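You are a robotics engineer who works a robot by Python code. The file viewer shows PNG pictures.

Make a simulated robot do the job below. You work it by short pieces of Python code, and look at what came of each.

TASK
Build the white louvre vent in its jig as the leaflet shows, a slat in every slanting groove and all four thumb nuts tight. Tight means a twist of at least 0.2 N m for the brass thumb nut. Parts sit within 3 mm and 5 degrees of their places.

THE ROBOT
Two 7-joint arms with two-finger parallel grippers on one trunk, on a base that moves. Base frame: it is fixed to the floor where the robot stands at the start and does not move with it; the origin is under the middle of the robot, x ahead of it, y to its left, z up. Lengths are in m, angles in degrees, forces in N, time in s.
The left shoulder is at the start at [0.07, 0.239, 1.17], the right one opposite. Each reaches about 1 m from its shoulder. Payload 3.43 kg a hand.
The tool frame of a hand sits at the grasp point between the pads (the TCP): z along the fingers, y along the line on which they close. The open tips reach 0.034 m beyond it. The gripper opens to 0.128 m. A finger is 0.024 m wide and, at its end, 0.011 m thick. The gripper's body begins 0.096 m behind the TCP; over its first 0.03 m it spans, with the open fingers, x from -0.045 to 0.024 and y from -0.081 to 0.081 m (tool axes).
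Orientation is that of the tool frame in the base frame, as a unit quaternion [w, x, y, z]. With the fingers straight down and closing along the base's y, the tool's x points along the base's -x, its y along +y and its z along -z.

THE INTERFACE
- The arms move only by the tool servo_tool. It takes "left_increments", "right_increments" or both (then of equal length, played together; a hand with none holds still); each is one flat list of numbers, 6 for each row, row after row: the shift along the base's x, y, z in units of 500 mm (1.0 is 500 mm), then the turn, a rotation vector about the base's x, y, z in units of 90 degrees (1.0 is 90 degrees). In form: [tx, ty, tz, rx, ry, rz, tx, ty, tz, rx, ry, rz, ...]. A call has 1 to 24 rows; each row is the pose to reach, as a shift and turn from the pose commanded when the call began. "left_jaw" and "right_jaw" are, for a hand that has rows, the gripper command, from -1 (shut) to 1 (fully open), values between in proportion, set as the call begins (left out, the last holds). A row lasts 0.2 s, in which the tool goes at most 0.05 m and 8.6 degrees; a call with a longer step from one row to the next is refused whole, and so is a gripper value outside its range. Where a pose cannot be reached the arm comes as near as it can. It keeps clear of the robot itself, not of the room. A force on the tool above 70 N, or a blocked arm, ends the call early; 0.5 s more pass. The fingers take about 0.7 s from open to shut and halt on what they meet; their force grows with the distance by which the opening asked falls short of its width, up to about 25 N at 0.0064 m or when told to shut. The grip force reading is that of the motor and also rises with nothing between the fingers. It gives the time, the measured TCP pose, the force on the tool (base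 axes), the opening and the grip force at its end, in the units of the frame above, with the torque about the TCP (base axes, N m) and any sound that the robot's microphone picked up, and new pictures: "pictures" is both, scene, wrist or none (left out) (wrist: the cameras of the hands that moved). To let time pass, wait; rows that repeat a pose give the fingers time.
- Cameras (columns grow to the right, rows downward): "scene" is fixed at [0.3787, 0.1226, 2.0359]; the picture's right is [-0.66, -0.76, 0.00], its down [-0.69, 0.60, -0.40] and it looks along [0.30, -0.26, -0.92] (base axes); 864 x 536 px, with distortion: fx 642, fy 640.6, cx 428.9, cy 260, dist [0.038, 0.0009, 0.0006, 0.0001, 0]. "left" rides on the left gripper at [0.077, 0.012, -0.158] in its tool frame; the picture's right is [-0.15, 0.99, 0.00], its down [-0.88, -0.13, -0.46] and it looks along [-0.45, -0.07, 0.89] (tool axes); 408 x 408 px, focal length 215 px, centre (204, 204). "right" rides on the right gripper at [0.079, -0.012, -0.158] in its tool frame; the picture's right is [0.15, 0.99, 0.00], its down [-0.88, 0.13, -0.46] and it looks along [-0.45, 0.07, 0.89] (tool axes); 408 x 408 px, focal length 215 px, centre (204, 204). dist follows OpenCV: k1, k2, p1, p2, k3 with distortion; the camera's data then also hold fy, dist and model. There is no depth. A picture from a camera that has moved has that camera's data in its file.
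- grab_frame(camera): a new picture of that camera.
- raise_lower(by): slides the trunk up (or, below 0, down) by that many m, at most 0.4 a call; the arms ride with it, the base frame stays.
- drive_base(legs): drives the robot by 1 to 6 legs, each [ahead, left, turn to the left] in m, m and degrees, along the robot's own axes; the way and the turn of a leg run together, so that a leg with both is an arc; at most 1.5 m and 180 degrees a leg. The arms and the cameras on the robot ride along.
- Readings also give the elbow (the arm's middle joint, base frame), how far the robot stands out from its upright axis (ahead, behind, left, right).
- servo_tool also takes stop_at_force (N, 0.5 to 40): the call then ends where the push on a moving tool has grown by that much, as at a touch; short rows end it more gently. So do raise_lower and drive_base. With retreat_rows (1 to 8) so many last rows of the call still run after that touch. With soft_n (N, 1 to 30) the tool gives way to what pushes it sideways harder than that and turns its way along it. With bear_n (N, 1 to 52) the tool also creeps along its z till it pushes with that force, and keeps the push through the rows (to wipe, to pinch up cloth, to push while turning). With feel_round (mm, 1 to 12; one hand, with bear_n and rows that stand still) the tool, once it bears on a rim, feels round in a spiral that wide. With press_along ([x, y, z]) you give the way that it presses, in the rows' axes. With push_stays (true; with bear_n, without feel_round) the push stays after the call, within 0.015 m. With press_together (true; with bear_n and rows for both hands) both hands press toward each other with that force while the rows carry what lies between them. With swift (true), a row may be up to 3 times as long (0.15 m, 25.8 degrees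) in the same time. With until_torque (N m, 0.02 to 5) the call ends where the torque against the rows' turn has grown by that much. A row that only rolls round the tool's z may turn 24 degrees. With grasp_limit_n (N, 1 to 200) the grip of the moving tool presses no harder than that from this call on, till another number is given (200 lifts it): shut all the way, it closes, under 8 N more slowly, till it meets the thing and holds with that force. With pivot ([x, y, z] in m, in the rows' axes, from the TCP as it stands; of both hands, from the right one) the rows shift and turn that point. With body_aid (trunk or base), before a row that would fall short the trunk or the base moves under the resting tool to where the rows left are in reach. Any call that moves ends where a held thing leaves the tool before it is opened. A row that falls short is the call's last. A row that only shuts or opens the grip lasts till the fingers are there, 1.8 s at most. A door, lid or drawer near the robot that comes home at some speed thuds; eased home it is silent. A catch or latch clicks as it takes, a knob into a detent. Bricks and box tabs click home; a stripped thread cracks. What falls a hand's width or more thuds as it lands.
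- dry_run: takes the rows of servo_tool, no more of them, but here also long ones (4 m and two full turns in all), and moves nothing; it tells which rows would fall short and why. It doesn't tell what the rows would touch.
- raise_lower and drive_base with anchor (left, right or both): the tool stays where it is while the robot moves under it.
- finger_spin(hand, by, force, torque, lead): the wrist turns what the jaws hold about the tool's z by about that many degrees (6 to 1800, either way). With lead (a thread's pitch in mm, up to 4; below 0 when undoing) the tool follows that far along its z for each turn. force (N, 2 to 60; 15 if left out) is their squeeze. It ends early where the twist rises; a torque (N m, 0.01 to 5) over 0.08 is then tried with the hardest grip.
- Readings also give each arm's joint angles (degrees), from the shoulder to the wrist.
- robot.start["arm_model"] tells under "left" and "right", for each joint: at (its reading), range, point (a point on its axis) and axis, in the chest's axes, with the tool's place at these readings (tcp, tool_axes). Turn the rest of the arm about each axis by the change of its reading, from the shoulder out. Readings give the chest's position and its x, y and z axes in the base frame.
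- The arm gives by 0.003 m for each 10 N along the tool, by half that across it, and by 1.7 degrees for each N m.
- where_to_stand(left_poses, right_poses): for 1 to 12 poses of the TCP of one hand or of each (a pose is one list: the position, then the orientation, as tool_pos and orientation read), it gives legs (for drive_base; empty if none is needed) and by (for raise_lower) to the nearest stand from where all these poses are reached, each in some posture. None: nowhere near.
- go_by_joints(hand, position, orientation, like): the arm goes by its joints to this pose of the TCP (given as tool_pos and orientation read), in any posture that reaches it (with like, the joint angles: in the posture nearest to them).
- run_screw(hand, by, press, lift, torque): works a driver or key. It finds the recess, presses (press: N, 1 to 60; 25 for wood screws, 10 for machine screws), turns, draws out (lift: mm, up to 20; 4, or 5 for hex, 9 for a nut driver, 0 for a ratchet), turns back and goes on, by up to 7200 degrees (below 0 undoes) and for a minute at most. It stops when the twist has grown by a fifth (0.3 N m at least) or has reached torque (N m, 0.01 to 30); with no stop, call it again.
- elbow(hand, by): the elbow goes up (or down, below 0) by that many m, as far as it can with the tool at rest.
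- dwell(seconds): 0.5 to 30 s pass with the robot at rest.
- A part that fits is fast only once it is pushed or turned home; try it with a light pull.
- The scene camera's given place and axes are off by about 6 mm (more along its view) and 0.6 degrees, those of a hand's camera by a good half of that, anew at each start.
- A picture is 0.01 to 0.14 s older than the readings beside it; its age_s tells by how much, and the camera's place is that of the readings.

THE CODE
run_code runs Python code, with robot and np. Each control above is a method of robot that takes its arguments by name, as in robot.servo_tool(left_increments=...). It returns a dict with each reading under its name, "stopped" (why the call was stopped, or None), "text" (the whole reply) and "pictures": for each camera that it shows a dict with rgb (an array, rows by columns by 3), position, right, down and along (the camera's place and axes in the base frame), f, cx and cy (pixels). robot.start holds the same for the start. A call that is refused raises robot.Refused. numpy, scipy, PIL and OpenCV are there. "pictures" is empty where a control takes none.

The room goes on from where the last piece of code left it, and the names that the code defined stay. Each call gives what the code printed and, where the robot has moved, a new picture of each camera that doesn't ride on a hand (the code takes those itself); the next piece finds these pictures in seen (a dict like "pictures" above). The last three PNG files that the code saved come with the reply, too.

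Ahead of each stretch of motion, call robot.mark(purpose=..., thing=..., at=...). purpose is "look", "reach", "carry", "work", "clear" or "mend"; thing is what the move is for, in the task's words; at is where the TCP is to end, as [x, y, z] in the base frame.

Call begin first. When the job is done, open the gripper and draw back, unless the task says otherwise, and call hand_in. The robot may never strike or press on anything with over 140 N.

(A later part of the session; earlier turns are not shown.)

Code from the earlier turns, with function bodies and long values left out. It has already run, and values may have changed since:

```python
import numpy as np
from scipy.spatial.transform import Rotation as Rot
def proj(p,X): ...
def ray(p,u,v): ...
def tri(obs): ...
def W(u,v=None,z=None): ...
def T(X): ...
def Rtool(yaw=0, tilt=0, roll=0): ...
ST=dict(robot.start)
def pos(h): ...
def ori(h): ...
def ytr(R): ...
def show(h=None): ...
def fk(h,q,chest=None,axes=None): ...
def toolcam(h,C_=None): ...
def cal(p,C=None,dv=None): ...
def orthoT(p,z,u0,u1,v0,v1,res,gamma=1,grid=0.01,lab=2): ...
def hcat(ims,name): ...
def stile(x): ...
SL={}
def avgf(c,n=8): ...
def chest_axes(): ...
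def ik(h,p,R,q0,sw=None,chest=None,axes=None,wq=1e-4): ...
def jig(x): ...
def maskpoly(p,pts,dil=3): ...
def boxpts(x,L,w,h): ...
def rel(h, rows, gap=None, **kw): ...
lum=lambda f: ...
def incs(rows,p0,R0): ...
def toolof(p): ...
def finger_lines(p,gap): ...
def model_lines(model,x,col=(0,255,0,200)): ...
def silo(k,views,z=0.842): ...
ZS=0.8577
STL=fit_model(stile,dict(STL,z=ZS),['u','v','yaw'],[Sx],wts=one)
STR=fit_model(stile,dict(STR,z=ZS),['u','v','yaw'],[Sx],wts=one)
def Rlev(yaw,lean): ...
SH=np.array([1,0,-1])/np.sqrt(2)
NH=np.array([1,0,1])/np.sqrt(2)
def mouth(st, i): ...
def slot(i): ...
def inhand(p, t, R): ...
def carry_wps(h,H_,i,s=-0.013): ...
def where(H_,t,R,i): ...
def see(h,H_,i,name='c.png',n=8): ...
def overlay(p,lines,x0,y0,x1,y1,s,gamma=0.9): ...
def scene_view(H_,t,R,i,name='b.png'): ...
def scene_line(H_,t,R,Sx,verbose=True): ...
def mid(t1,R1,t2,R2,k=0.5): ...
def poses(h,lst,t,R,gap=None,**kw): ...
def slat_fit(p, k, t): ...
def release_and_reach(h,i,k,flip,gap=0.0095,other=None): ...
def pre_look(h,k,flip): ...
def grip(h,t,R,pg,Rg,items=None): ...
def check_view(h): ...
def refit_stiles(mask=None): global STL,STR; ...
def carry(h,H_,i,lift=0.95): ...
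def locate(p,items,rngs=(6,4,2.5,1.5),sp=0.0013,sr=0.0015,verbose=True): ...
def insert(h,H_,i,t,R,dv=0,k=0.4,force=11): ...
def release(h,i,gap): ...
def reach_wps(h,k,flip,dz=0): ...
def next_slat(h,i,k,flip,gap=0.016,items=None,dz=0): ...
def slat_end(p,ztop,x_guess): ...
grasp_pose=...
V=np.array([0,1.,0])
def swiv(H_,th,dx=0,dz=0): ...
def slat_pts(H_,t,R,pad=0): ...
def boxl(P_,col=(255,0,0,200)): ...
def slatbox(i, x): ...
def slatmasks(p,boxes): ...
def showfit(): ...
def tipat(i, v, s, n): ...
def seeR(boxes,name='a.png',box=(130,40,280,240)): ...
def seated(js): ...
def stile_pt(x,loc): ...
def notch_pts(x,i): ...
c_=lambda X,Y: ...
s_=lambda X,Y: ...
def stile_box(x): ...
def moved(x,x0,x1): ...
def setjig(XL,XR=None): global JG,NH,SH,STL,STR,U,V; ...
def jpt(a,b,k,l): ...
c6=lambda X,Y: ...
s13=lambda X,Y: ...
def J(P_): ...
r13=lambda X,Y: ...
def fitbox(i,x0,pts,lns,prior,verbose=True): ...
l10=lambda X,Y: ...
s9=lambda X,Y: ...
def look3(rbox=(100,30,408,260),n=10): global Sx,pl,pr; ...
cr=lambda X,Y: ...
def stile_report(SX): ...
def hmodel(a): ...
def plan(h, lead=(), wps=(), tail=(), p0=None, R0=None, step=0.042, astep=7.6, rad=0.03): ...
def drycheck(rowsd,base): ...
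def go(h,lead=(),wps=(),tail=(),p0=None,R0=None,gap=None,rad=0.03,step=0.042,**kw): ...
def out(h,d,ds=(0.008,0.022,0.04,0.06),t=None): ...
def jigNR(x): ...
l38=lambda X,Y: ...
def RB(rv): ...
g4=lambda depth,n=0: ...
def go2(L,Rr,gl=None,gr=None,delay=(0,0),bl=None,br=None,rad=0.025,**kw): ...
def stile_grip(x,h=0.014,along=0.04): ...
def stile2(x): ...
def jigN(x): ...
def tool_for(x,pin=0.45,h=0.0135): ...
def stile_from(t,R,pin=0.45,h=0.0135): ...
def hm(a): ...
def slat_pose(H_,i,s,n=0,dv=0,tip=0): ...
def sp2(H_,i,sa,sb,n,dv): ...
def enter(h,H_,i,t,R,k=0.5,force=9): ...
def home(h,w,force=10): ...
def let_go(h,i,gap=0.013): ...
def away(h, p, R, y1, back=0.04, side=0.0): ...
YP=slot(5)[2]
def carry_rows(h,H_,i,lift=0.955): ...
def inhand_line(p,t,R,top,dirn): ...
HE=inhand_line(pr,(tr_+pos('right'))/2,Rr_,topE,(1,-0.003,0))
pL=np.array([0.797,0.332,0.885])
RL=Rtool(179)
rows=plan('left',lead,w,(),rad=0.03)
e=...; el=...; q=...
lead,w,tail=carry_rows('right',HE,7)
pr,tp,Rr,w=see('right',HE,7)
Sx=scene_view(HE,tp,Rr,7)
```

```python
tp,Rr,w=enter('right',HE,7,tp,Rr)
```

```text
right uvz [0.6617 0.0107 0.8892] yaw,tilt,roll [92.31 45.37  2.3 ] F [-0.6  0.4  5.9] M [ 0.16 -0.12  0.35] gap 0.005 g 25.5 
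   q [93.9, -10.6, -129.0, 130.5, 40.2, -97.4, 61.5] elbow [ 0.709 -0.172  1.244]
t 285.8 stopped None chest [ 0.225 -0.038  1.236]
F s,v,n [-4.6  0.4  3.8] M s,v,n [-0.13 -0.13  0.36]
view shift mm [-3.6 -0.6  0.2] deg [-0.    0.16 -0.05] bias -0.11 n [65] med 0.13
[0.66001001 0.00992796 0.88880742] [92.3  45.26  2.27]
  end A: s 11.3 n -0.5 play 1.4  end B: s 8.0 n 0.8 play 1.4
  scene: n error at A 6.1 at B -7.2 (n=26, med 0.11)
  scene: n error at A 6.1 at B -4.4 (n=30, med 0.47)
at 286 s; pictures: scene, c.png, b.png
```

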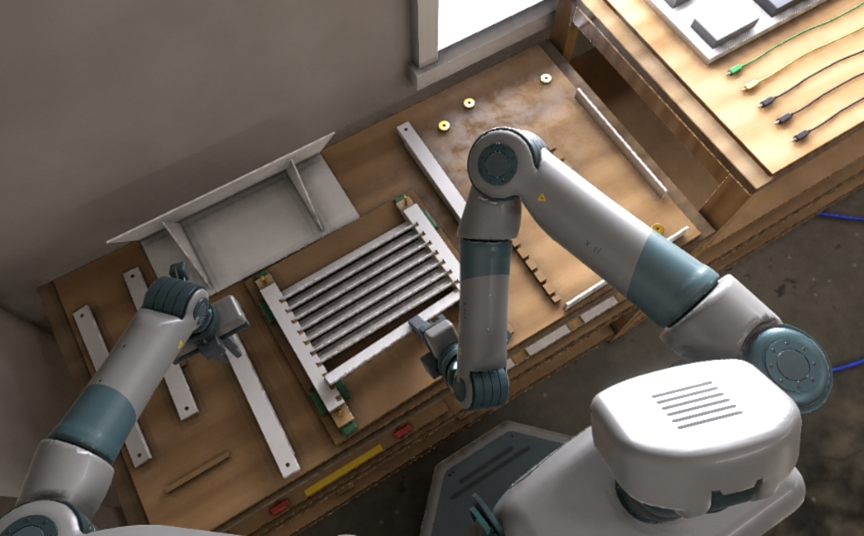

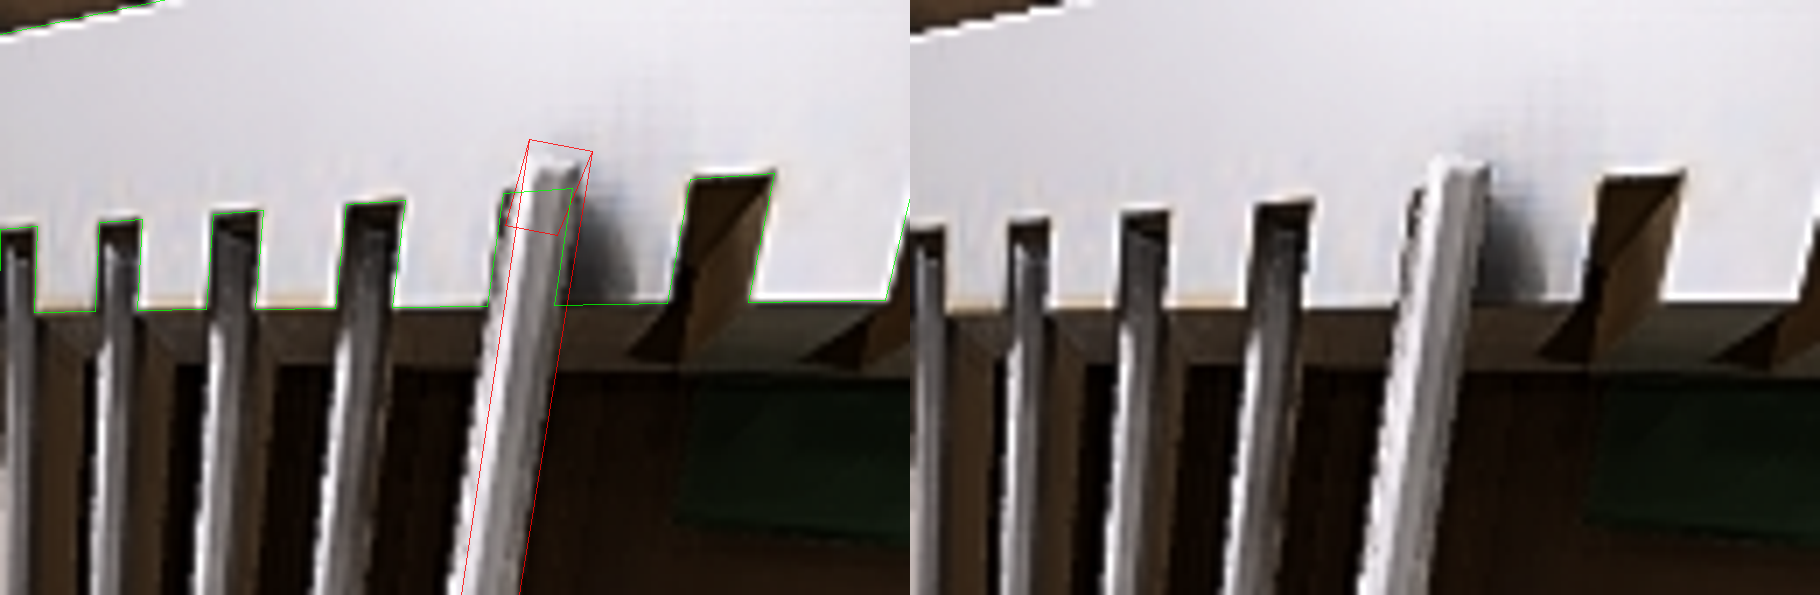

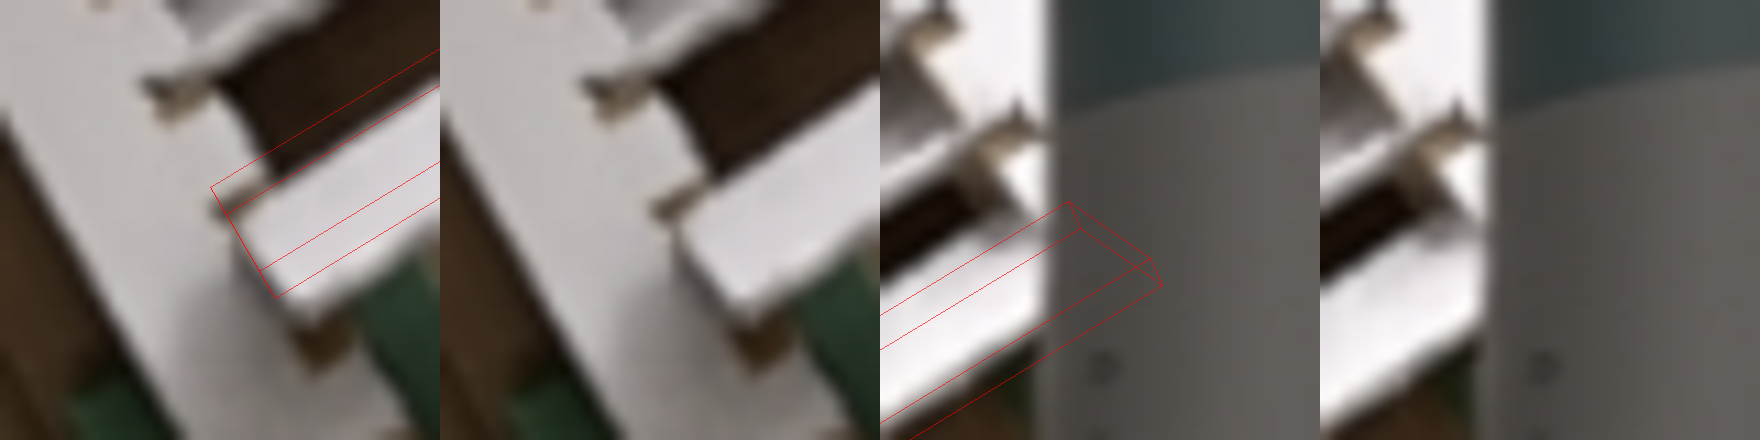

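```python
pl=avgf('left',10);prr=avgf('right',10);Sx=avgf('scene',16)
P_=slat_pts(HE,tp,Rr)
c=proj(cal(pl),W(slot(7)[1]))[0];print(c)
x0,y0=int(c[0]-45),int(c[1]-45)
hcat([overlay(pl,[],0,0,408,408,2.2),overlay(pl,boxl(P_)+model_lines(stile,STL),x0,y0,x0+90,y0+90,10)],'c.png')
c=proj(cal(Sx),W(slot(7)[1]))[0].round().astype(int)
hcat([overlay(Sx,model_lines(stile,STL),c[0]-20,c[1]-20,c[0]+25,c[1]+25,20,1.3),overlay(Sx,[],c[0]-20,c[1]-20,c[0]+25,c[1]+25,20,1.3)],'b.png');print(c)
```

```text
[309.86497476 236.12157894]
[323 376]
at 286 s; pictures: c.png, b.png
```

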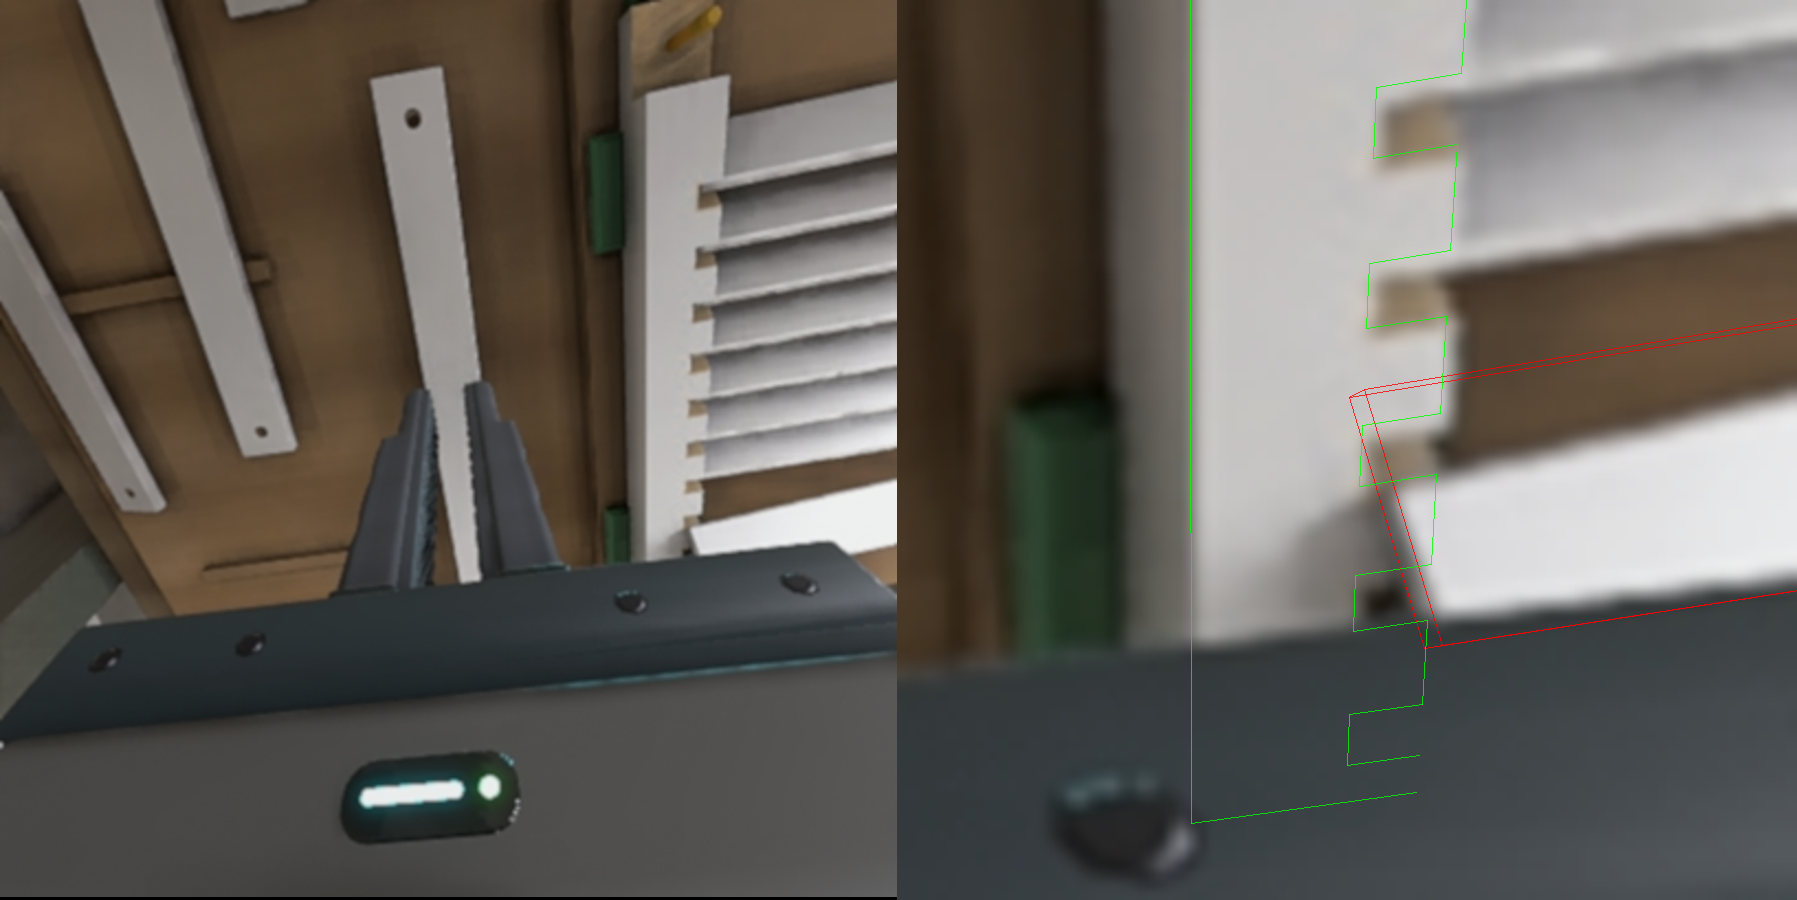

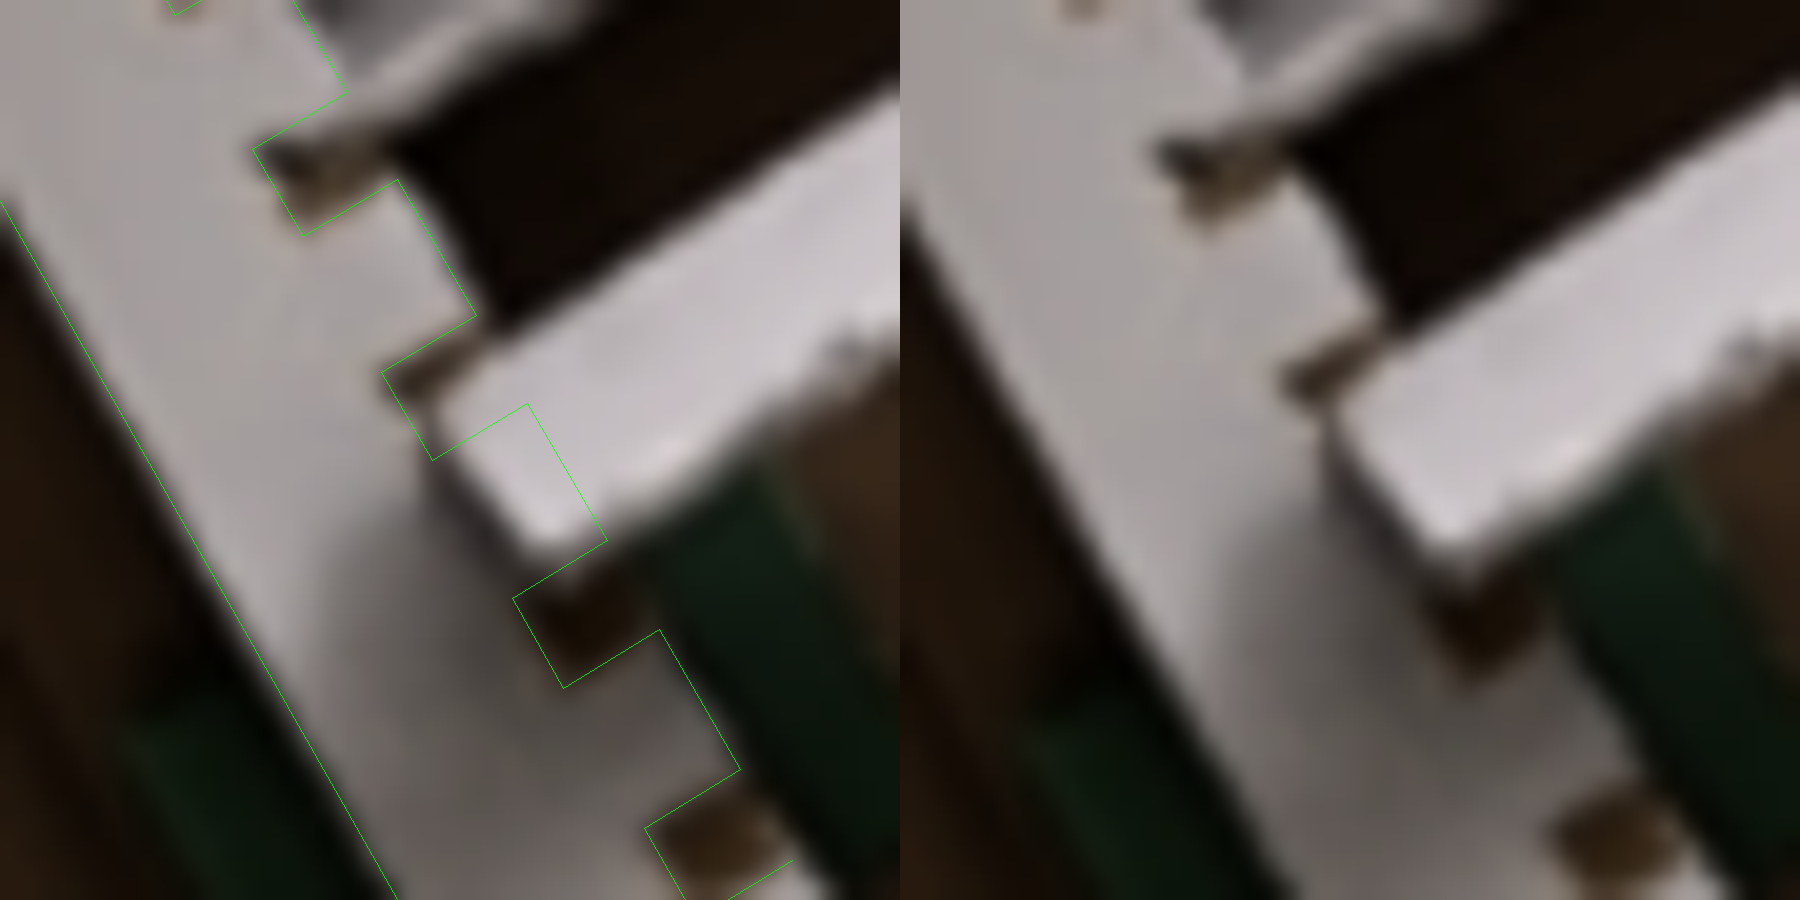

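```python
pl['mask']|=maskpoly(pl,P_,4)
tl,Rl=locate(pl,[(stile,STL)])
X_,r_=tri([(cal(pl),314.0,239.5),(cal(Sx),324.0,376.1)]);d=T(X_)-slot(7)[1];print('upper lead corner s,n,play',d@SH*1e3,d@NH*1e3,-d@V*1e3,'z',d[2]*1e3,r_)
prr['mask']|=maskpoly(prr,P_,3);tp,Rr=locate(prr,[(stile,STR)])
hcat([overlay(pl,model_lines(stile,STL),295,220,335,260,22,0.8),overlay(prr,model_lines(stile,STR),205,10,245,50,22,1.5)],'c.png')
```

```text
view shift mm [ 1.6  0.3 -1.6] deg [-0.    0.02  0.02] bias 0.03 n [104] med 0.03
upper lead corner s,n,play -3.119722453791638 1.1806122220756297 2.6381586208350694 z 3.040795810677399 [array([-0.5,  0.2]), array([ 0.2, -0.3])]
view shift mm [-3.7 -0.6 -0.1] deg [-0.01  0.11 -0.05] bias -0.06 n [97] med 0.12
at 286 s; pictures: c.png
```

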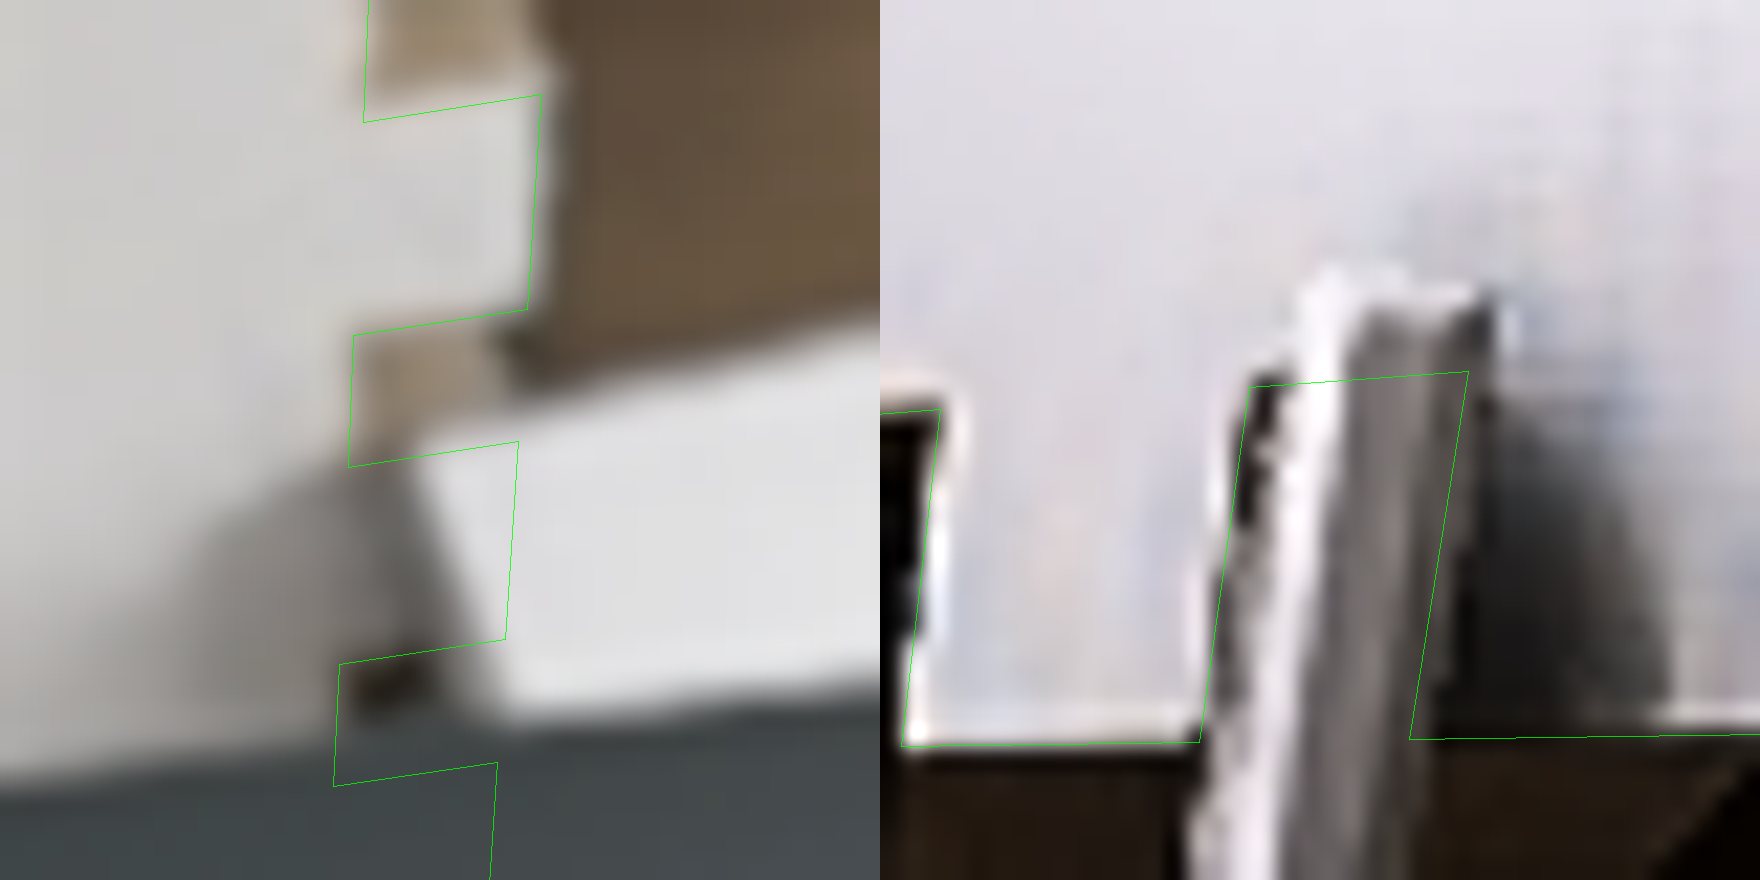

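```python
robot.mark(purpose='mend',thing='slat 8, left end into its groove',at=list(pos('right')+W(0.0014*NH)))
rel('right',[(0.0007*NH,0.15*SH),(0.0014*NH,0.3*SH)]);show('right')
def fm(h):
    M=T(ST[h+'_moment']);F=T(ST[h+'_contact_force']);print('F s,v,n',(np.array([SH,V,NH])@F).round(1),'M s,v,n',(np.array([SH,V,NH])@M).round(2))
fm('right')
def both_ends():
    global pl2,prr,Sx,tp,Rr
    pl2=avgf('left',10);pl2['dv']=pl['dv'];prr=avgf('right',10);Sx=avgf('scene',16)
    prr['mask']|=maskpoly(prr,P_,4);tp,Rr=locate(prr,[(stile,STR)])
    c=proj(cal(Sx),W(slot(7)[1]))[0].round().astype(int)
    hcat([overlay(pl2,model_lines(stile,STL),295,220,335,260,15,0.8),overlay(Sx,model_lines(stile,STL),c[0]-20,c[1]-20,c[0]+20,c[1]+20,15,1.2),overlay(prr,model_lines(stile,STR),205,10,245,50,15,1.5)],'c.png')
both_ends()
```

```text
right uvz [0.6633 0.0102 0.8886] yaw,tilt,roll [91.84 45.25  1.39] F [-0.3  3.2  0.2] M [-0.07 -0.02 -0.02] gap 0.005 g 24.7 
   q [93.9, -10.7, -128.8, 130.1, 40.9, -97.3, 61.2] elbow [ 0.709 -0.172  1.244]
t 286.5 stopped None chest [ 0.225 -0.037  1.236]
F s,v,n [-0.3  3.2 -0. ] M s,v,n [-0.03 -0.02 -0.06]
view shift mm [-2.   0.1  0.1] deg [-0.02  0.04 -0.11] bias -0.09 n [98] med 0.12
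at 286 s; pictures: scene, c.png
```

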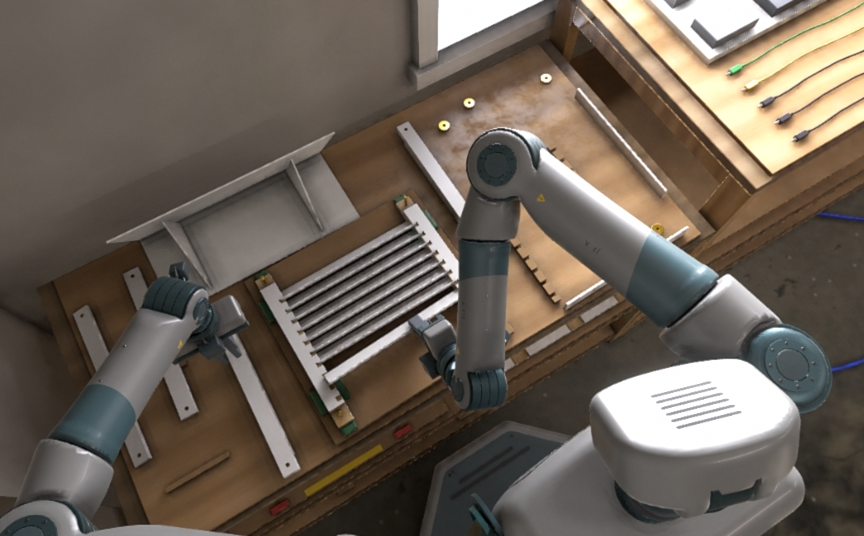

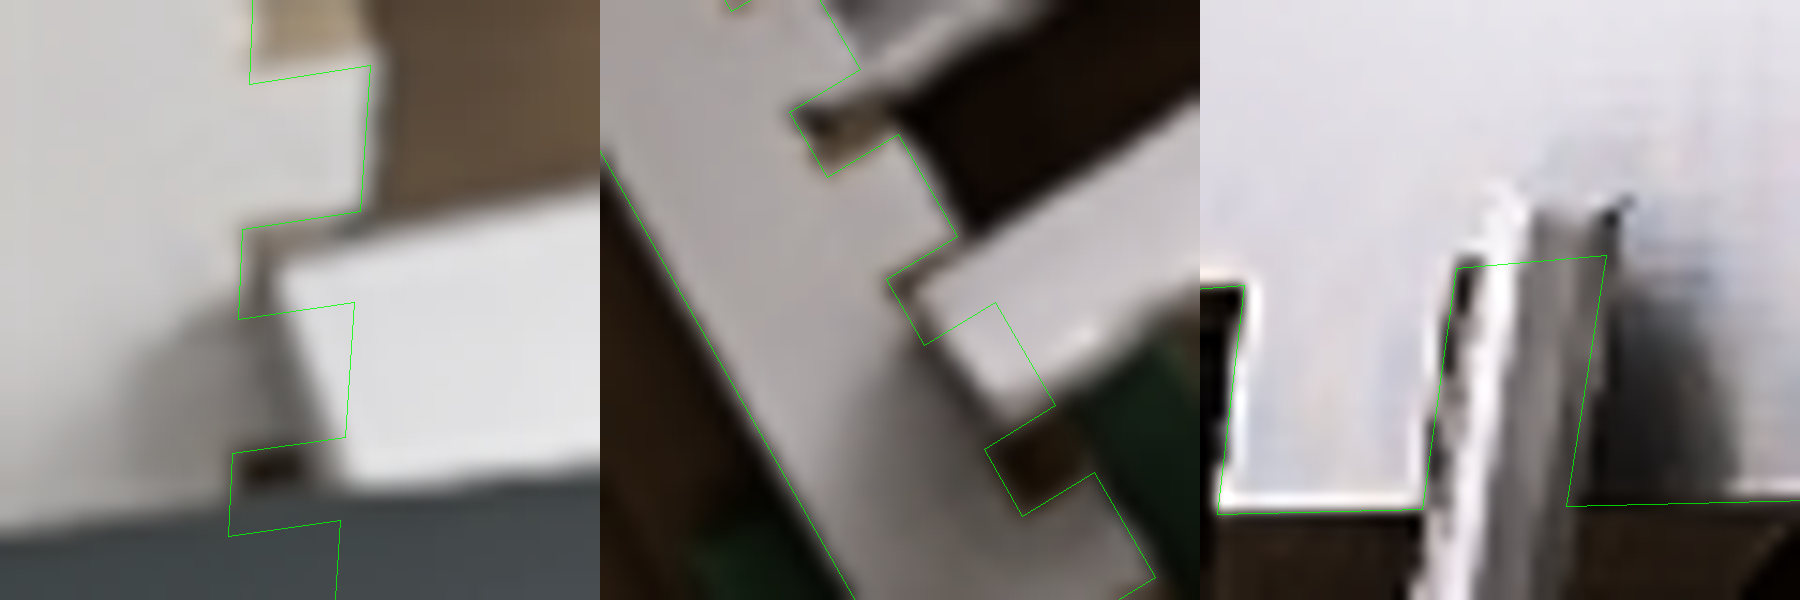

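```python
X_,r_=tri([(cal(pl2),312.8,237.4),(cal(Sx),323.3,375.0)]);d=T(X_)-slot(7)[1];print('upper lead corner s,n,play',d@SH*1e3,d@NH*1e3,-d@V*1e3,'z',d[2]*1e3,r_)
HE2=dict(HE);HE2['A']=np.array([0.1163,0,0.0594]);HE2['B']=np.array([0.1163-0.3136,0,0.0441])
w=where(HE2,tp,Rr,7)
hcat([overlay(prr,boxl(slat_pts(HE2,tp,Rr)),205,10,245,50,15,1.5),overlay(pl2,boxl(slat_pts(HE2,tp,Rr)),295,210,408,260,10,0.8)],'c.png')
```

```text
upper lead corner s,n,play -0.12312382580110415 2.038387297120201 2.0590491199910055 z 1.528419172627804 [array([-0.1,  0. ]), array([ 0. , -0.1])]
  end A: s 16.8 n -0.3 play 2.7  end B: s 0.9 n 0.9 play 0.7
at 286 s; pictures: c.png
```

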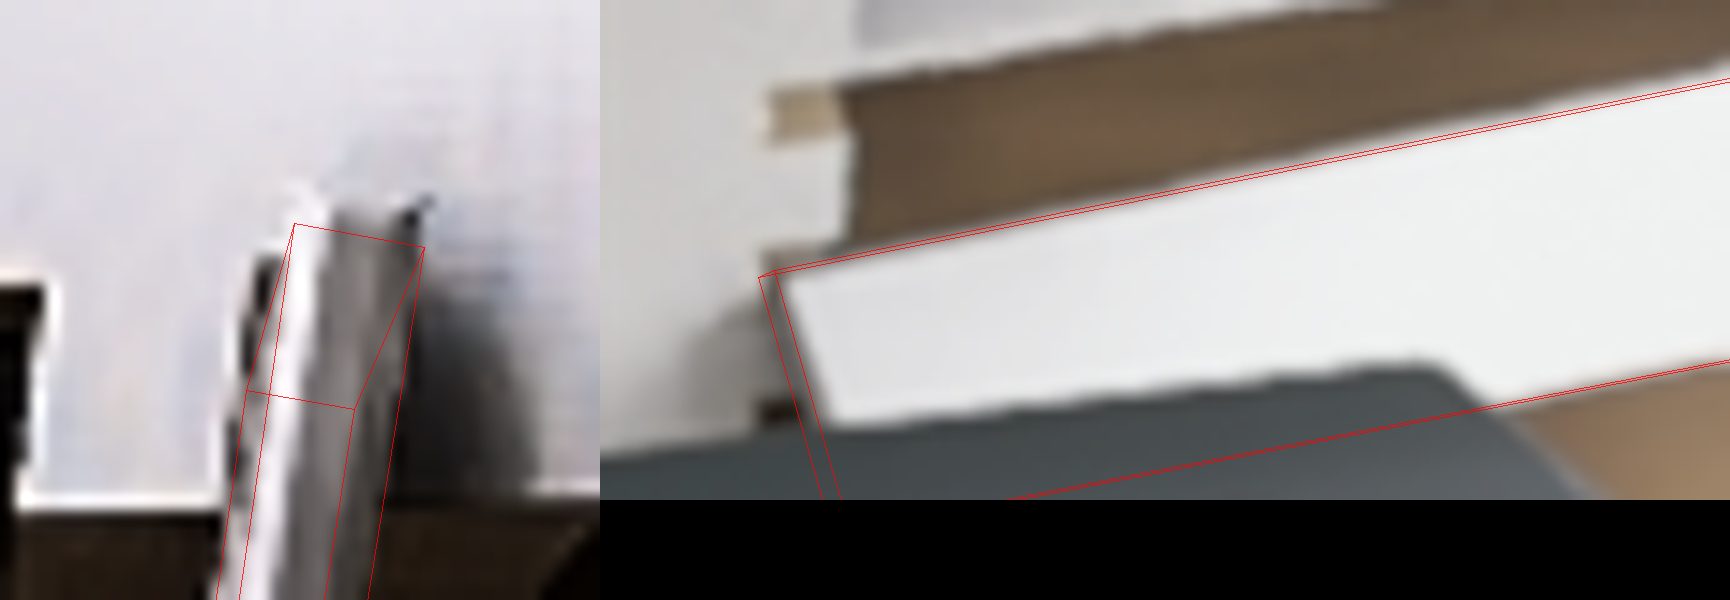

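```python
HE2['A'][0]+=0.0014;HE2['B'][0]+=0.0014
piv=slot(7)[0]+0.008*SH;t_=T(tp);rows=[]
for k in (0.15,0.35,0.6,0.8,1):
    Rk=Rot.from_rotvec(np.radians(-2.95*k)*NH);rows.append((piv+Rk.apply(t_-piv)-t_+0.0007*V*min(1,k/0.35),-2.95*k*NH))
robot.mark(purpose='work',thing='slat 8 into its grooves',at=list(W(t_+rows[-1][0]+0.021*SH)))
r=rel('right',rows,stop_at_force=9);show('right');fm('right')
both_ends();w=where(HE2,tp,Rr,7)
```

```text
right uvz [0.6661 0.0158 0.8841] yaw,tilt,roll [88.8  45.31 -2.52] F [0.2 0.  0. ] M [-0.14 -0.02  0.1 ] gap 0.005 g 24.9 
   q [93.4, -11.8, -128.1, 127.5, 43.9, -98.1, 60.4] elbow [ 0.709 -0.164  1.242]
t 288.1 stopped None chest [ 0.225 -0.036  1.237]
F s,v,n [0.1 0.  0.1] M s,v,n [-0.17 -0.02 -0.03]
view shift mm [-1.4  0.6  0.5] deg [-0.03  0.14 -0.15] bias -0.08 n [100] med 0.12
  end A: s 16.6 n -0.4 play 1.7  end B: s 16.6 n 1.4 play 1.1
at 288 s; pictures: scene, c.png
```

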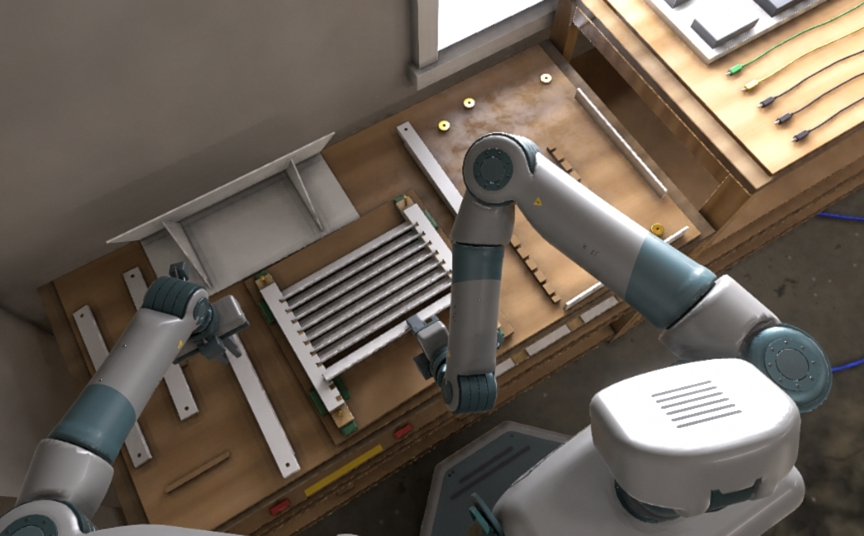

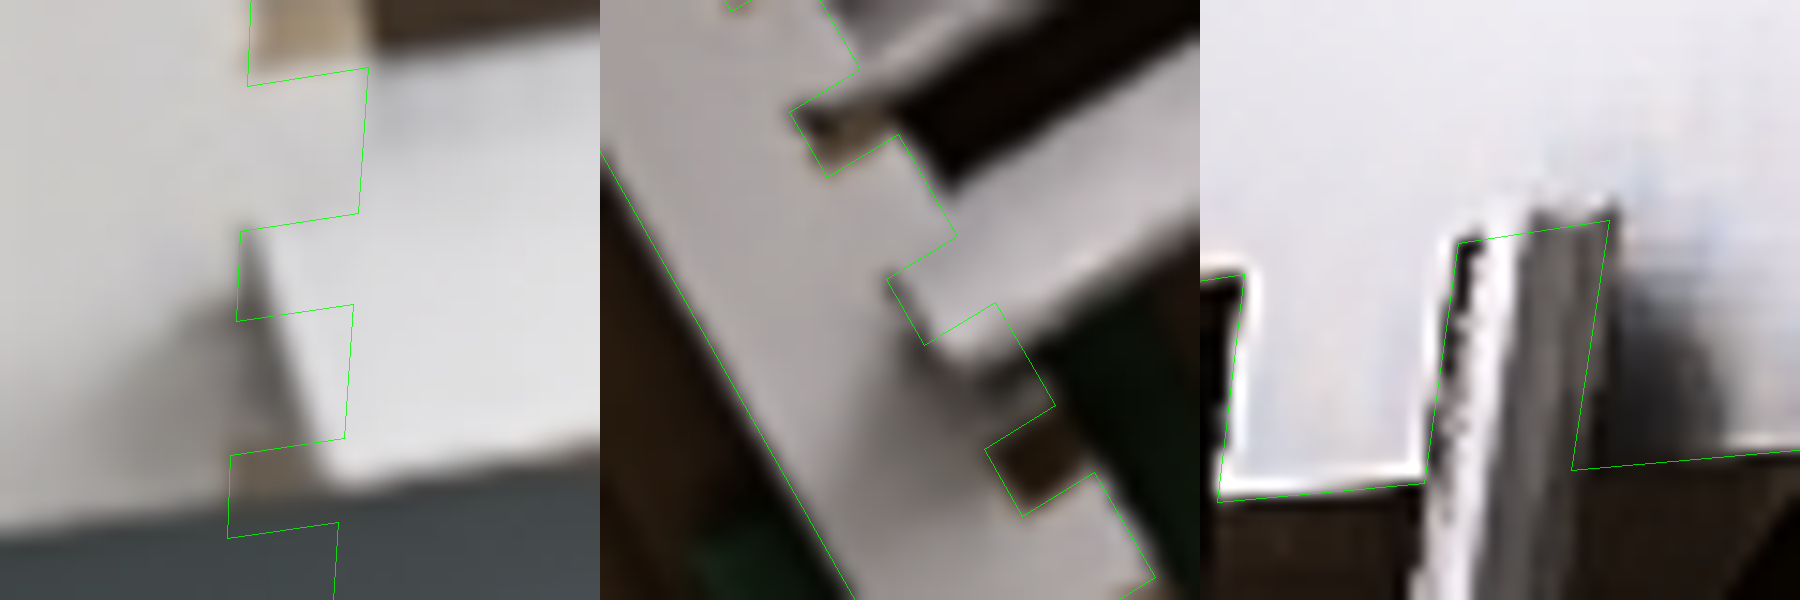

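```python
s0=np.mean(w[:,0]);p0=pos('right')
rel('right',[((s-s0)*SH,-0.12*SH) for s in(0.020,0.025,0.03,0.034,0.037,0.0395,0.042)],stop_at_force=10);show('right');fm('right')
print('depth',(s0+T(pos('right')-p0)@SH)*1e3);both_ends();w=where(HE2,tp,Rr,7)
orthoT(Sx,ZS,0.58,0.94,-0.14,0.25,0.00045,0.9,0.1,1).save('b.png')
```

```text
>> ["stopped in row 7 (right hand): the force on the tool changed by as much as was asked; the commanded pose now lies on the row's line, as far along as the tool got"]
right uvz [0.6819 0.0145 0.8702] yaw,tilt,roll [88.37 45.25 -3.15] F [-1.   0.9  2.2] M [-0.21  0.   -0.05] gap 0.005 g 25.0 
   q [92.4, -11.1, -129.4, 124.8, 42.4, -96.2, 58.8] elbow [ 0.707 -0.169  1.232]
t 290.2 stopped stopped in row 7 (right hand): the force on the tool changed by as much as was asked; the commanded pose now lies on the row's line, as far along as the tool got chest [ 0.225 -0.035  1.237]
F s,v,n [-2.2  1.   0.9] M s,v,n [-0.12  0.01 -0.19]
depth 37.60142690297634
view shift mm [-1.6  0.5 -1.3] deg [-0.01  0.09 -0.02] bias -0.06 n [88] med 0.12
  end A: s 35.4 n -0.4 play 1.8  end B: s 37.1 n 1.9 play 0.9
at 290 s; pictures: scene, c.png, b.png
```

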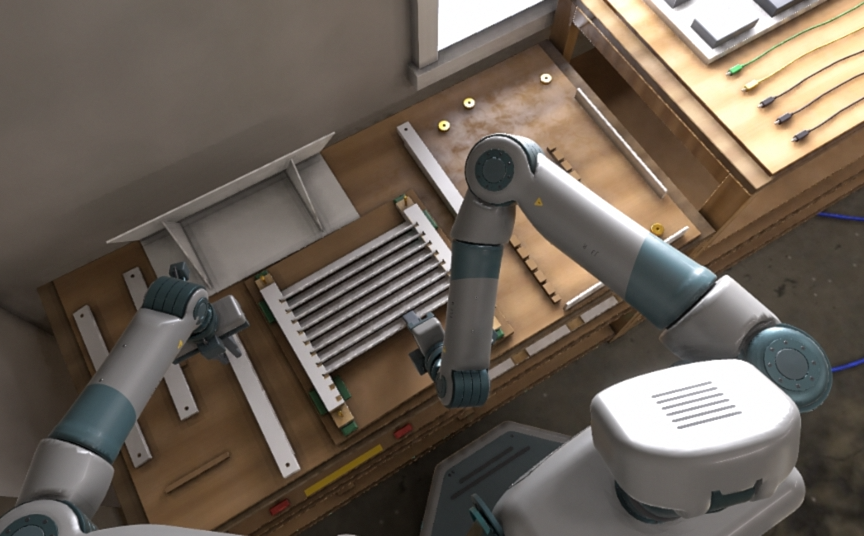

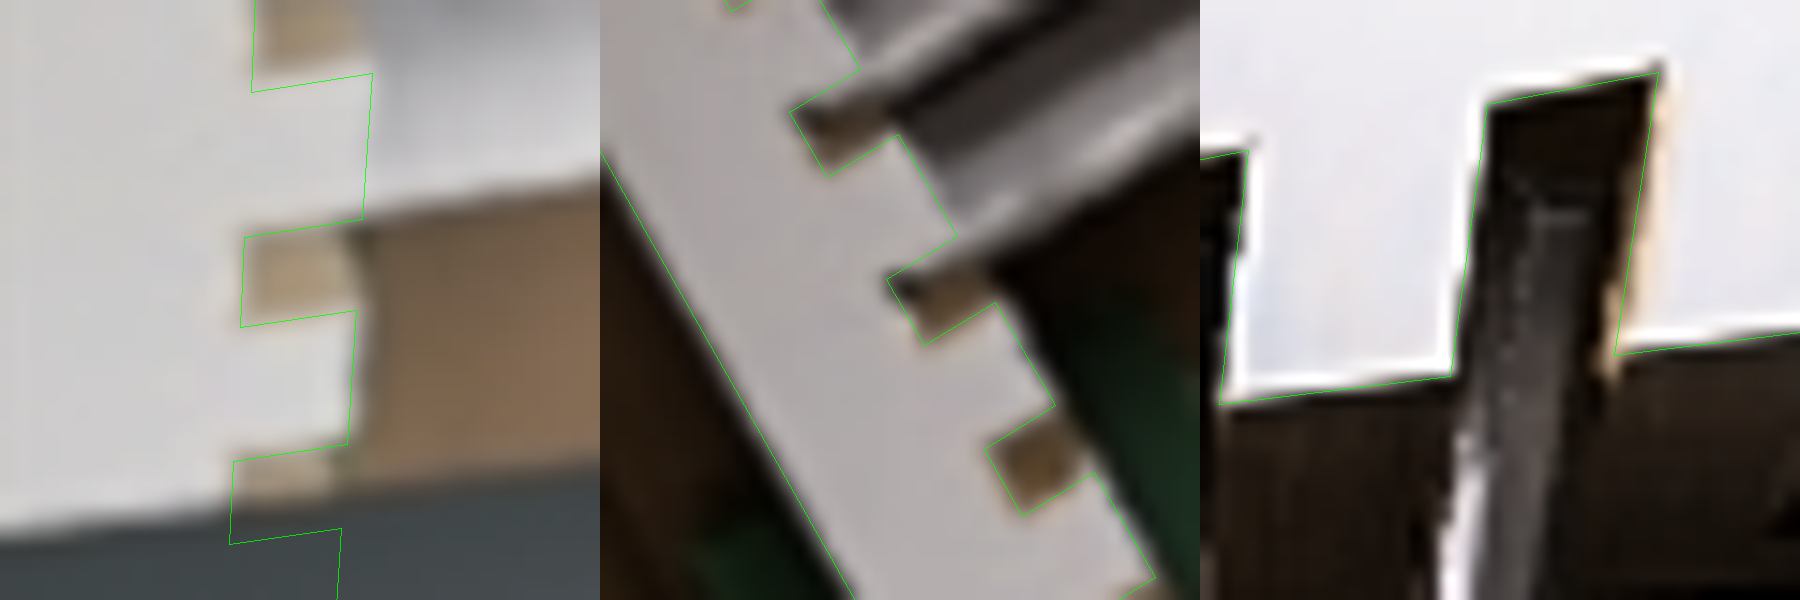

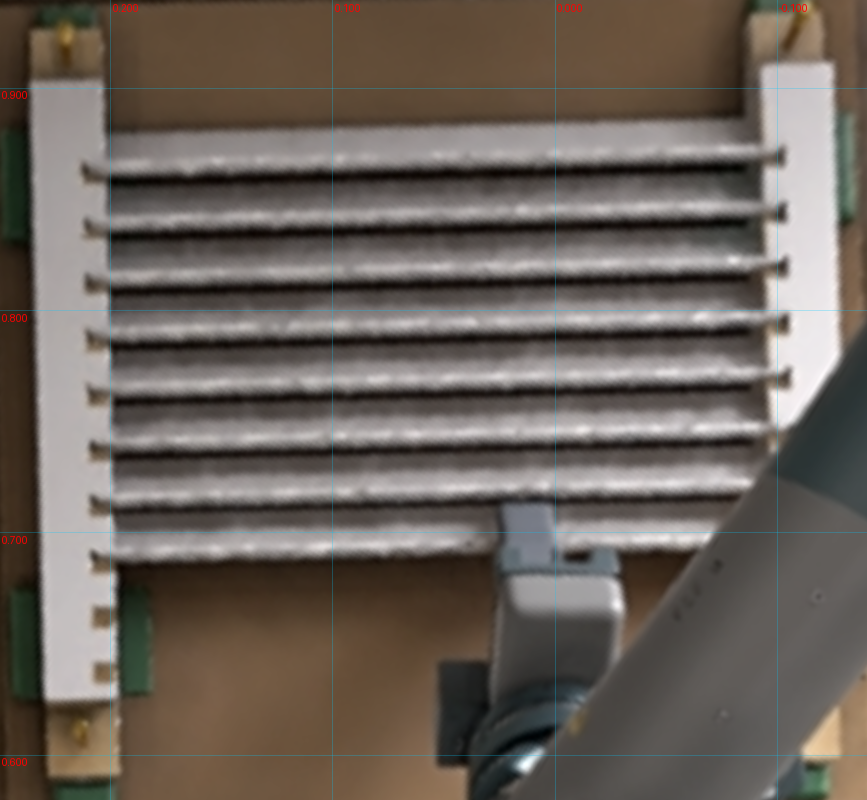

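```python
print(SL['I'],SL['J'])
for h,pts in (('left',[(384,238),(28,281)]),('right',[(22,223),(378,264)])):
    q=toolcam(h)
    for uv in pts:
        d=ray(q,*uv);print(h,q['position']+d*(0.024-q['position'][0])/d[0], q['position']+d*(-0.096-q['position'][2])/d[2])
def swd(h,rows):
    sh=fk(h,ST[h+'_joint angles'],None,chest_axes())[2][1]
    d=[np.linalg.norm(p-0.236*R[:,2]-sh) for p,R in rows];return np.round(d,3)
print(T(fk('right',ST['right_joint angles'],None,chest_axes())[2]).round(3))
```

```text
{'u': np.float64(0.8276411410569561), 'v': np.float64(-0.5963221093733906), 'yaw': np.float64(-0.45124254015636783), 'z': 0.841, 'L': np.float64(0.31499938587683235), 'w': np.float64(0.006348782825290612)} {'u': np.float64(0.5769099534228761), 'v': np.float64(-0.4230373094550984), 'yaw': np.float64(-88.34987317083703), 'z': 0.841, 'L': np.float64(0.31531213514244294), 'w': np.float64(0.005957230172585807)}
left [ 0.024       0.06574181 -0.09468835] [ 0.02513847  0.0645543  -0.096     ]
left [ 0.024      -0.06490034 -0.09523453] [ 0.02467043 -0.06393896 -0.096     ]
right [ 0.024      -0.06846503 -0.09585623] [ 0.02411229 -0.06833547 -0.096     ]
right [ 0.024       0.06707094 -0.09516709] [ 0.02464364  0.06608293 -0.096     ]
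[[ 0.291 -0.196  1.237]
 [ 0.291 -0.273  1.238]
 [ 0.417 -0.248  1.243]
 [ 0.707 -0.165  1.236]
 [ 0.66  -0.09   1.165]
 [ 0.51   0.026  1.039]
 [ 0.549  0.024  1.001]]
at 290 s; pictures: none, as the robot has not moved
```

```python
pg,Rg=grasp_pose(dict(SL['J']),True);print(pg,ytr(Rg))
def awayJ():
    lead=out('right',-SH,np.array([0.12,0.32,0.56,0.8,1])*0.04);a=lead[-1][0]+0.025*NH+[0.005,0,0.012]
    w=[(a,Rlev(YP,41)),(np.array([0.70,-0.10,0.95]),Rlev(YP,25)),(np.array([0.675,-0.225,0.955]),Rlev(YP,10)),(np.array([0.63,-0.345,0.95]),Rlev(YP,2)),(pg+[0.004,0.012,0.075],Rg),(pg+[0,0,0.045],Rg)]
    return lead,w
lead,w=awayJ();rows=plan('right',lead,w,(),rad=0.03);print(swd('right',rows),len(rows))
drycheck({'right':rows},{'right':(pos('right'),ori('right'))})
let_go('right',7)
lead,w=awayJ();robot.mark(purpose='reach',thing='slat 9',at=list(W(pg)))
go('right',lead,w);show('right')
pr,tp,Rr,pg,Rg=pre_look('right','J',True)
```

```text
[ 0.578033   -0.46202114  0.861     ] [91.65 -0.   -0.  ]
[0.418 0.413 0.406 0.399 0.394 0.383 0.369 0.361 0.356 0.349 0.347 0.346 0.342 0.34  0.34  0.339 0.342 0.35  0.357] 19
after opening F s,v,n [-0.3  0.6  0.7] gap 0.0128
right uvz [ 0.5763 -0.4595  0.9073] yaw,tilt,roll [91.51  0.13  0.34] F [-0.4  1.   0.7] M [-0.01  0.03  0.02] gap 0.0128 g 0.1 
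   q [105.8, 85.7, -125.9, 137.8, 75.5, -75.4, -37.8] elbow [ 0.353 -0.701  1.235]
t 295.9 stopped None chest [ 0.225 -0.039  1.237]
{'u': 0.5779, 'v': -0.4221, 'yaw': -88.5} bias [-0.] n [31] med 0.13
tool [ 0.5772 -0.4609  0.9072] [91.44  0.14  0.41] target [ 0.579  -0.4611  0.861 ] delta mm [  1.7  -0.1 -46.2]
at 296 s; pictures: scene, c.png
```

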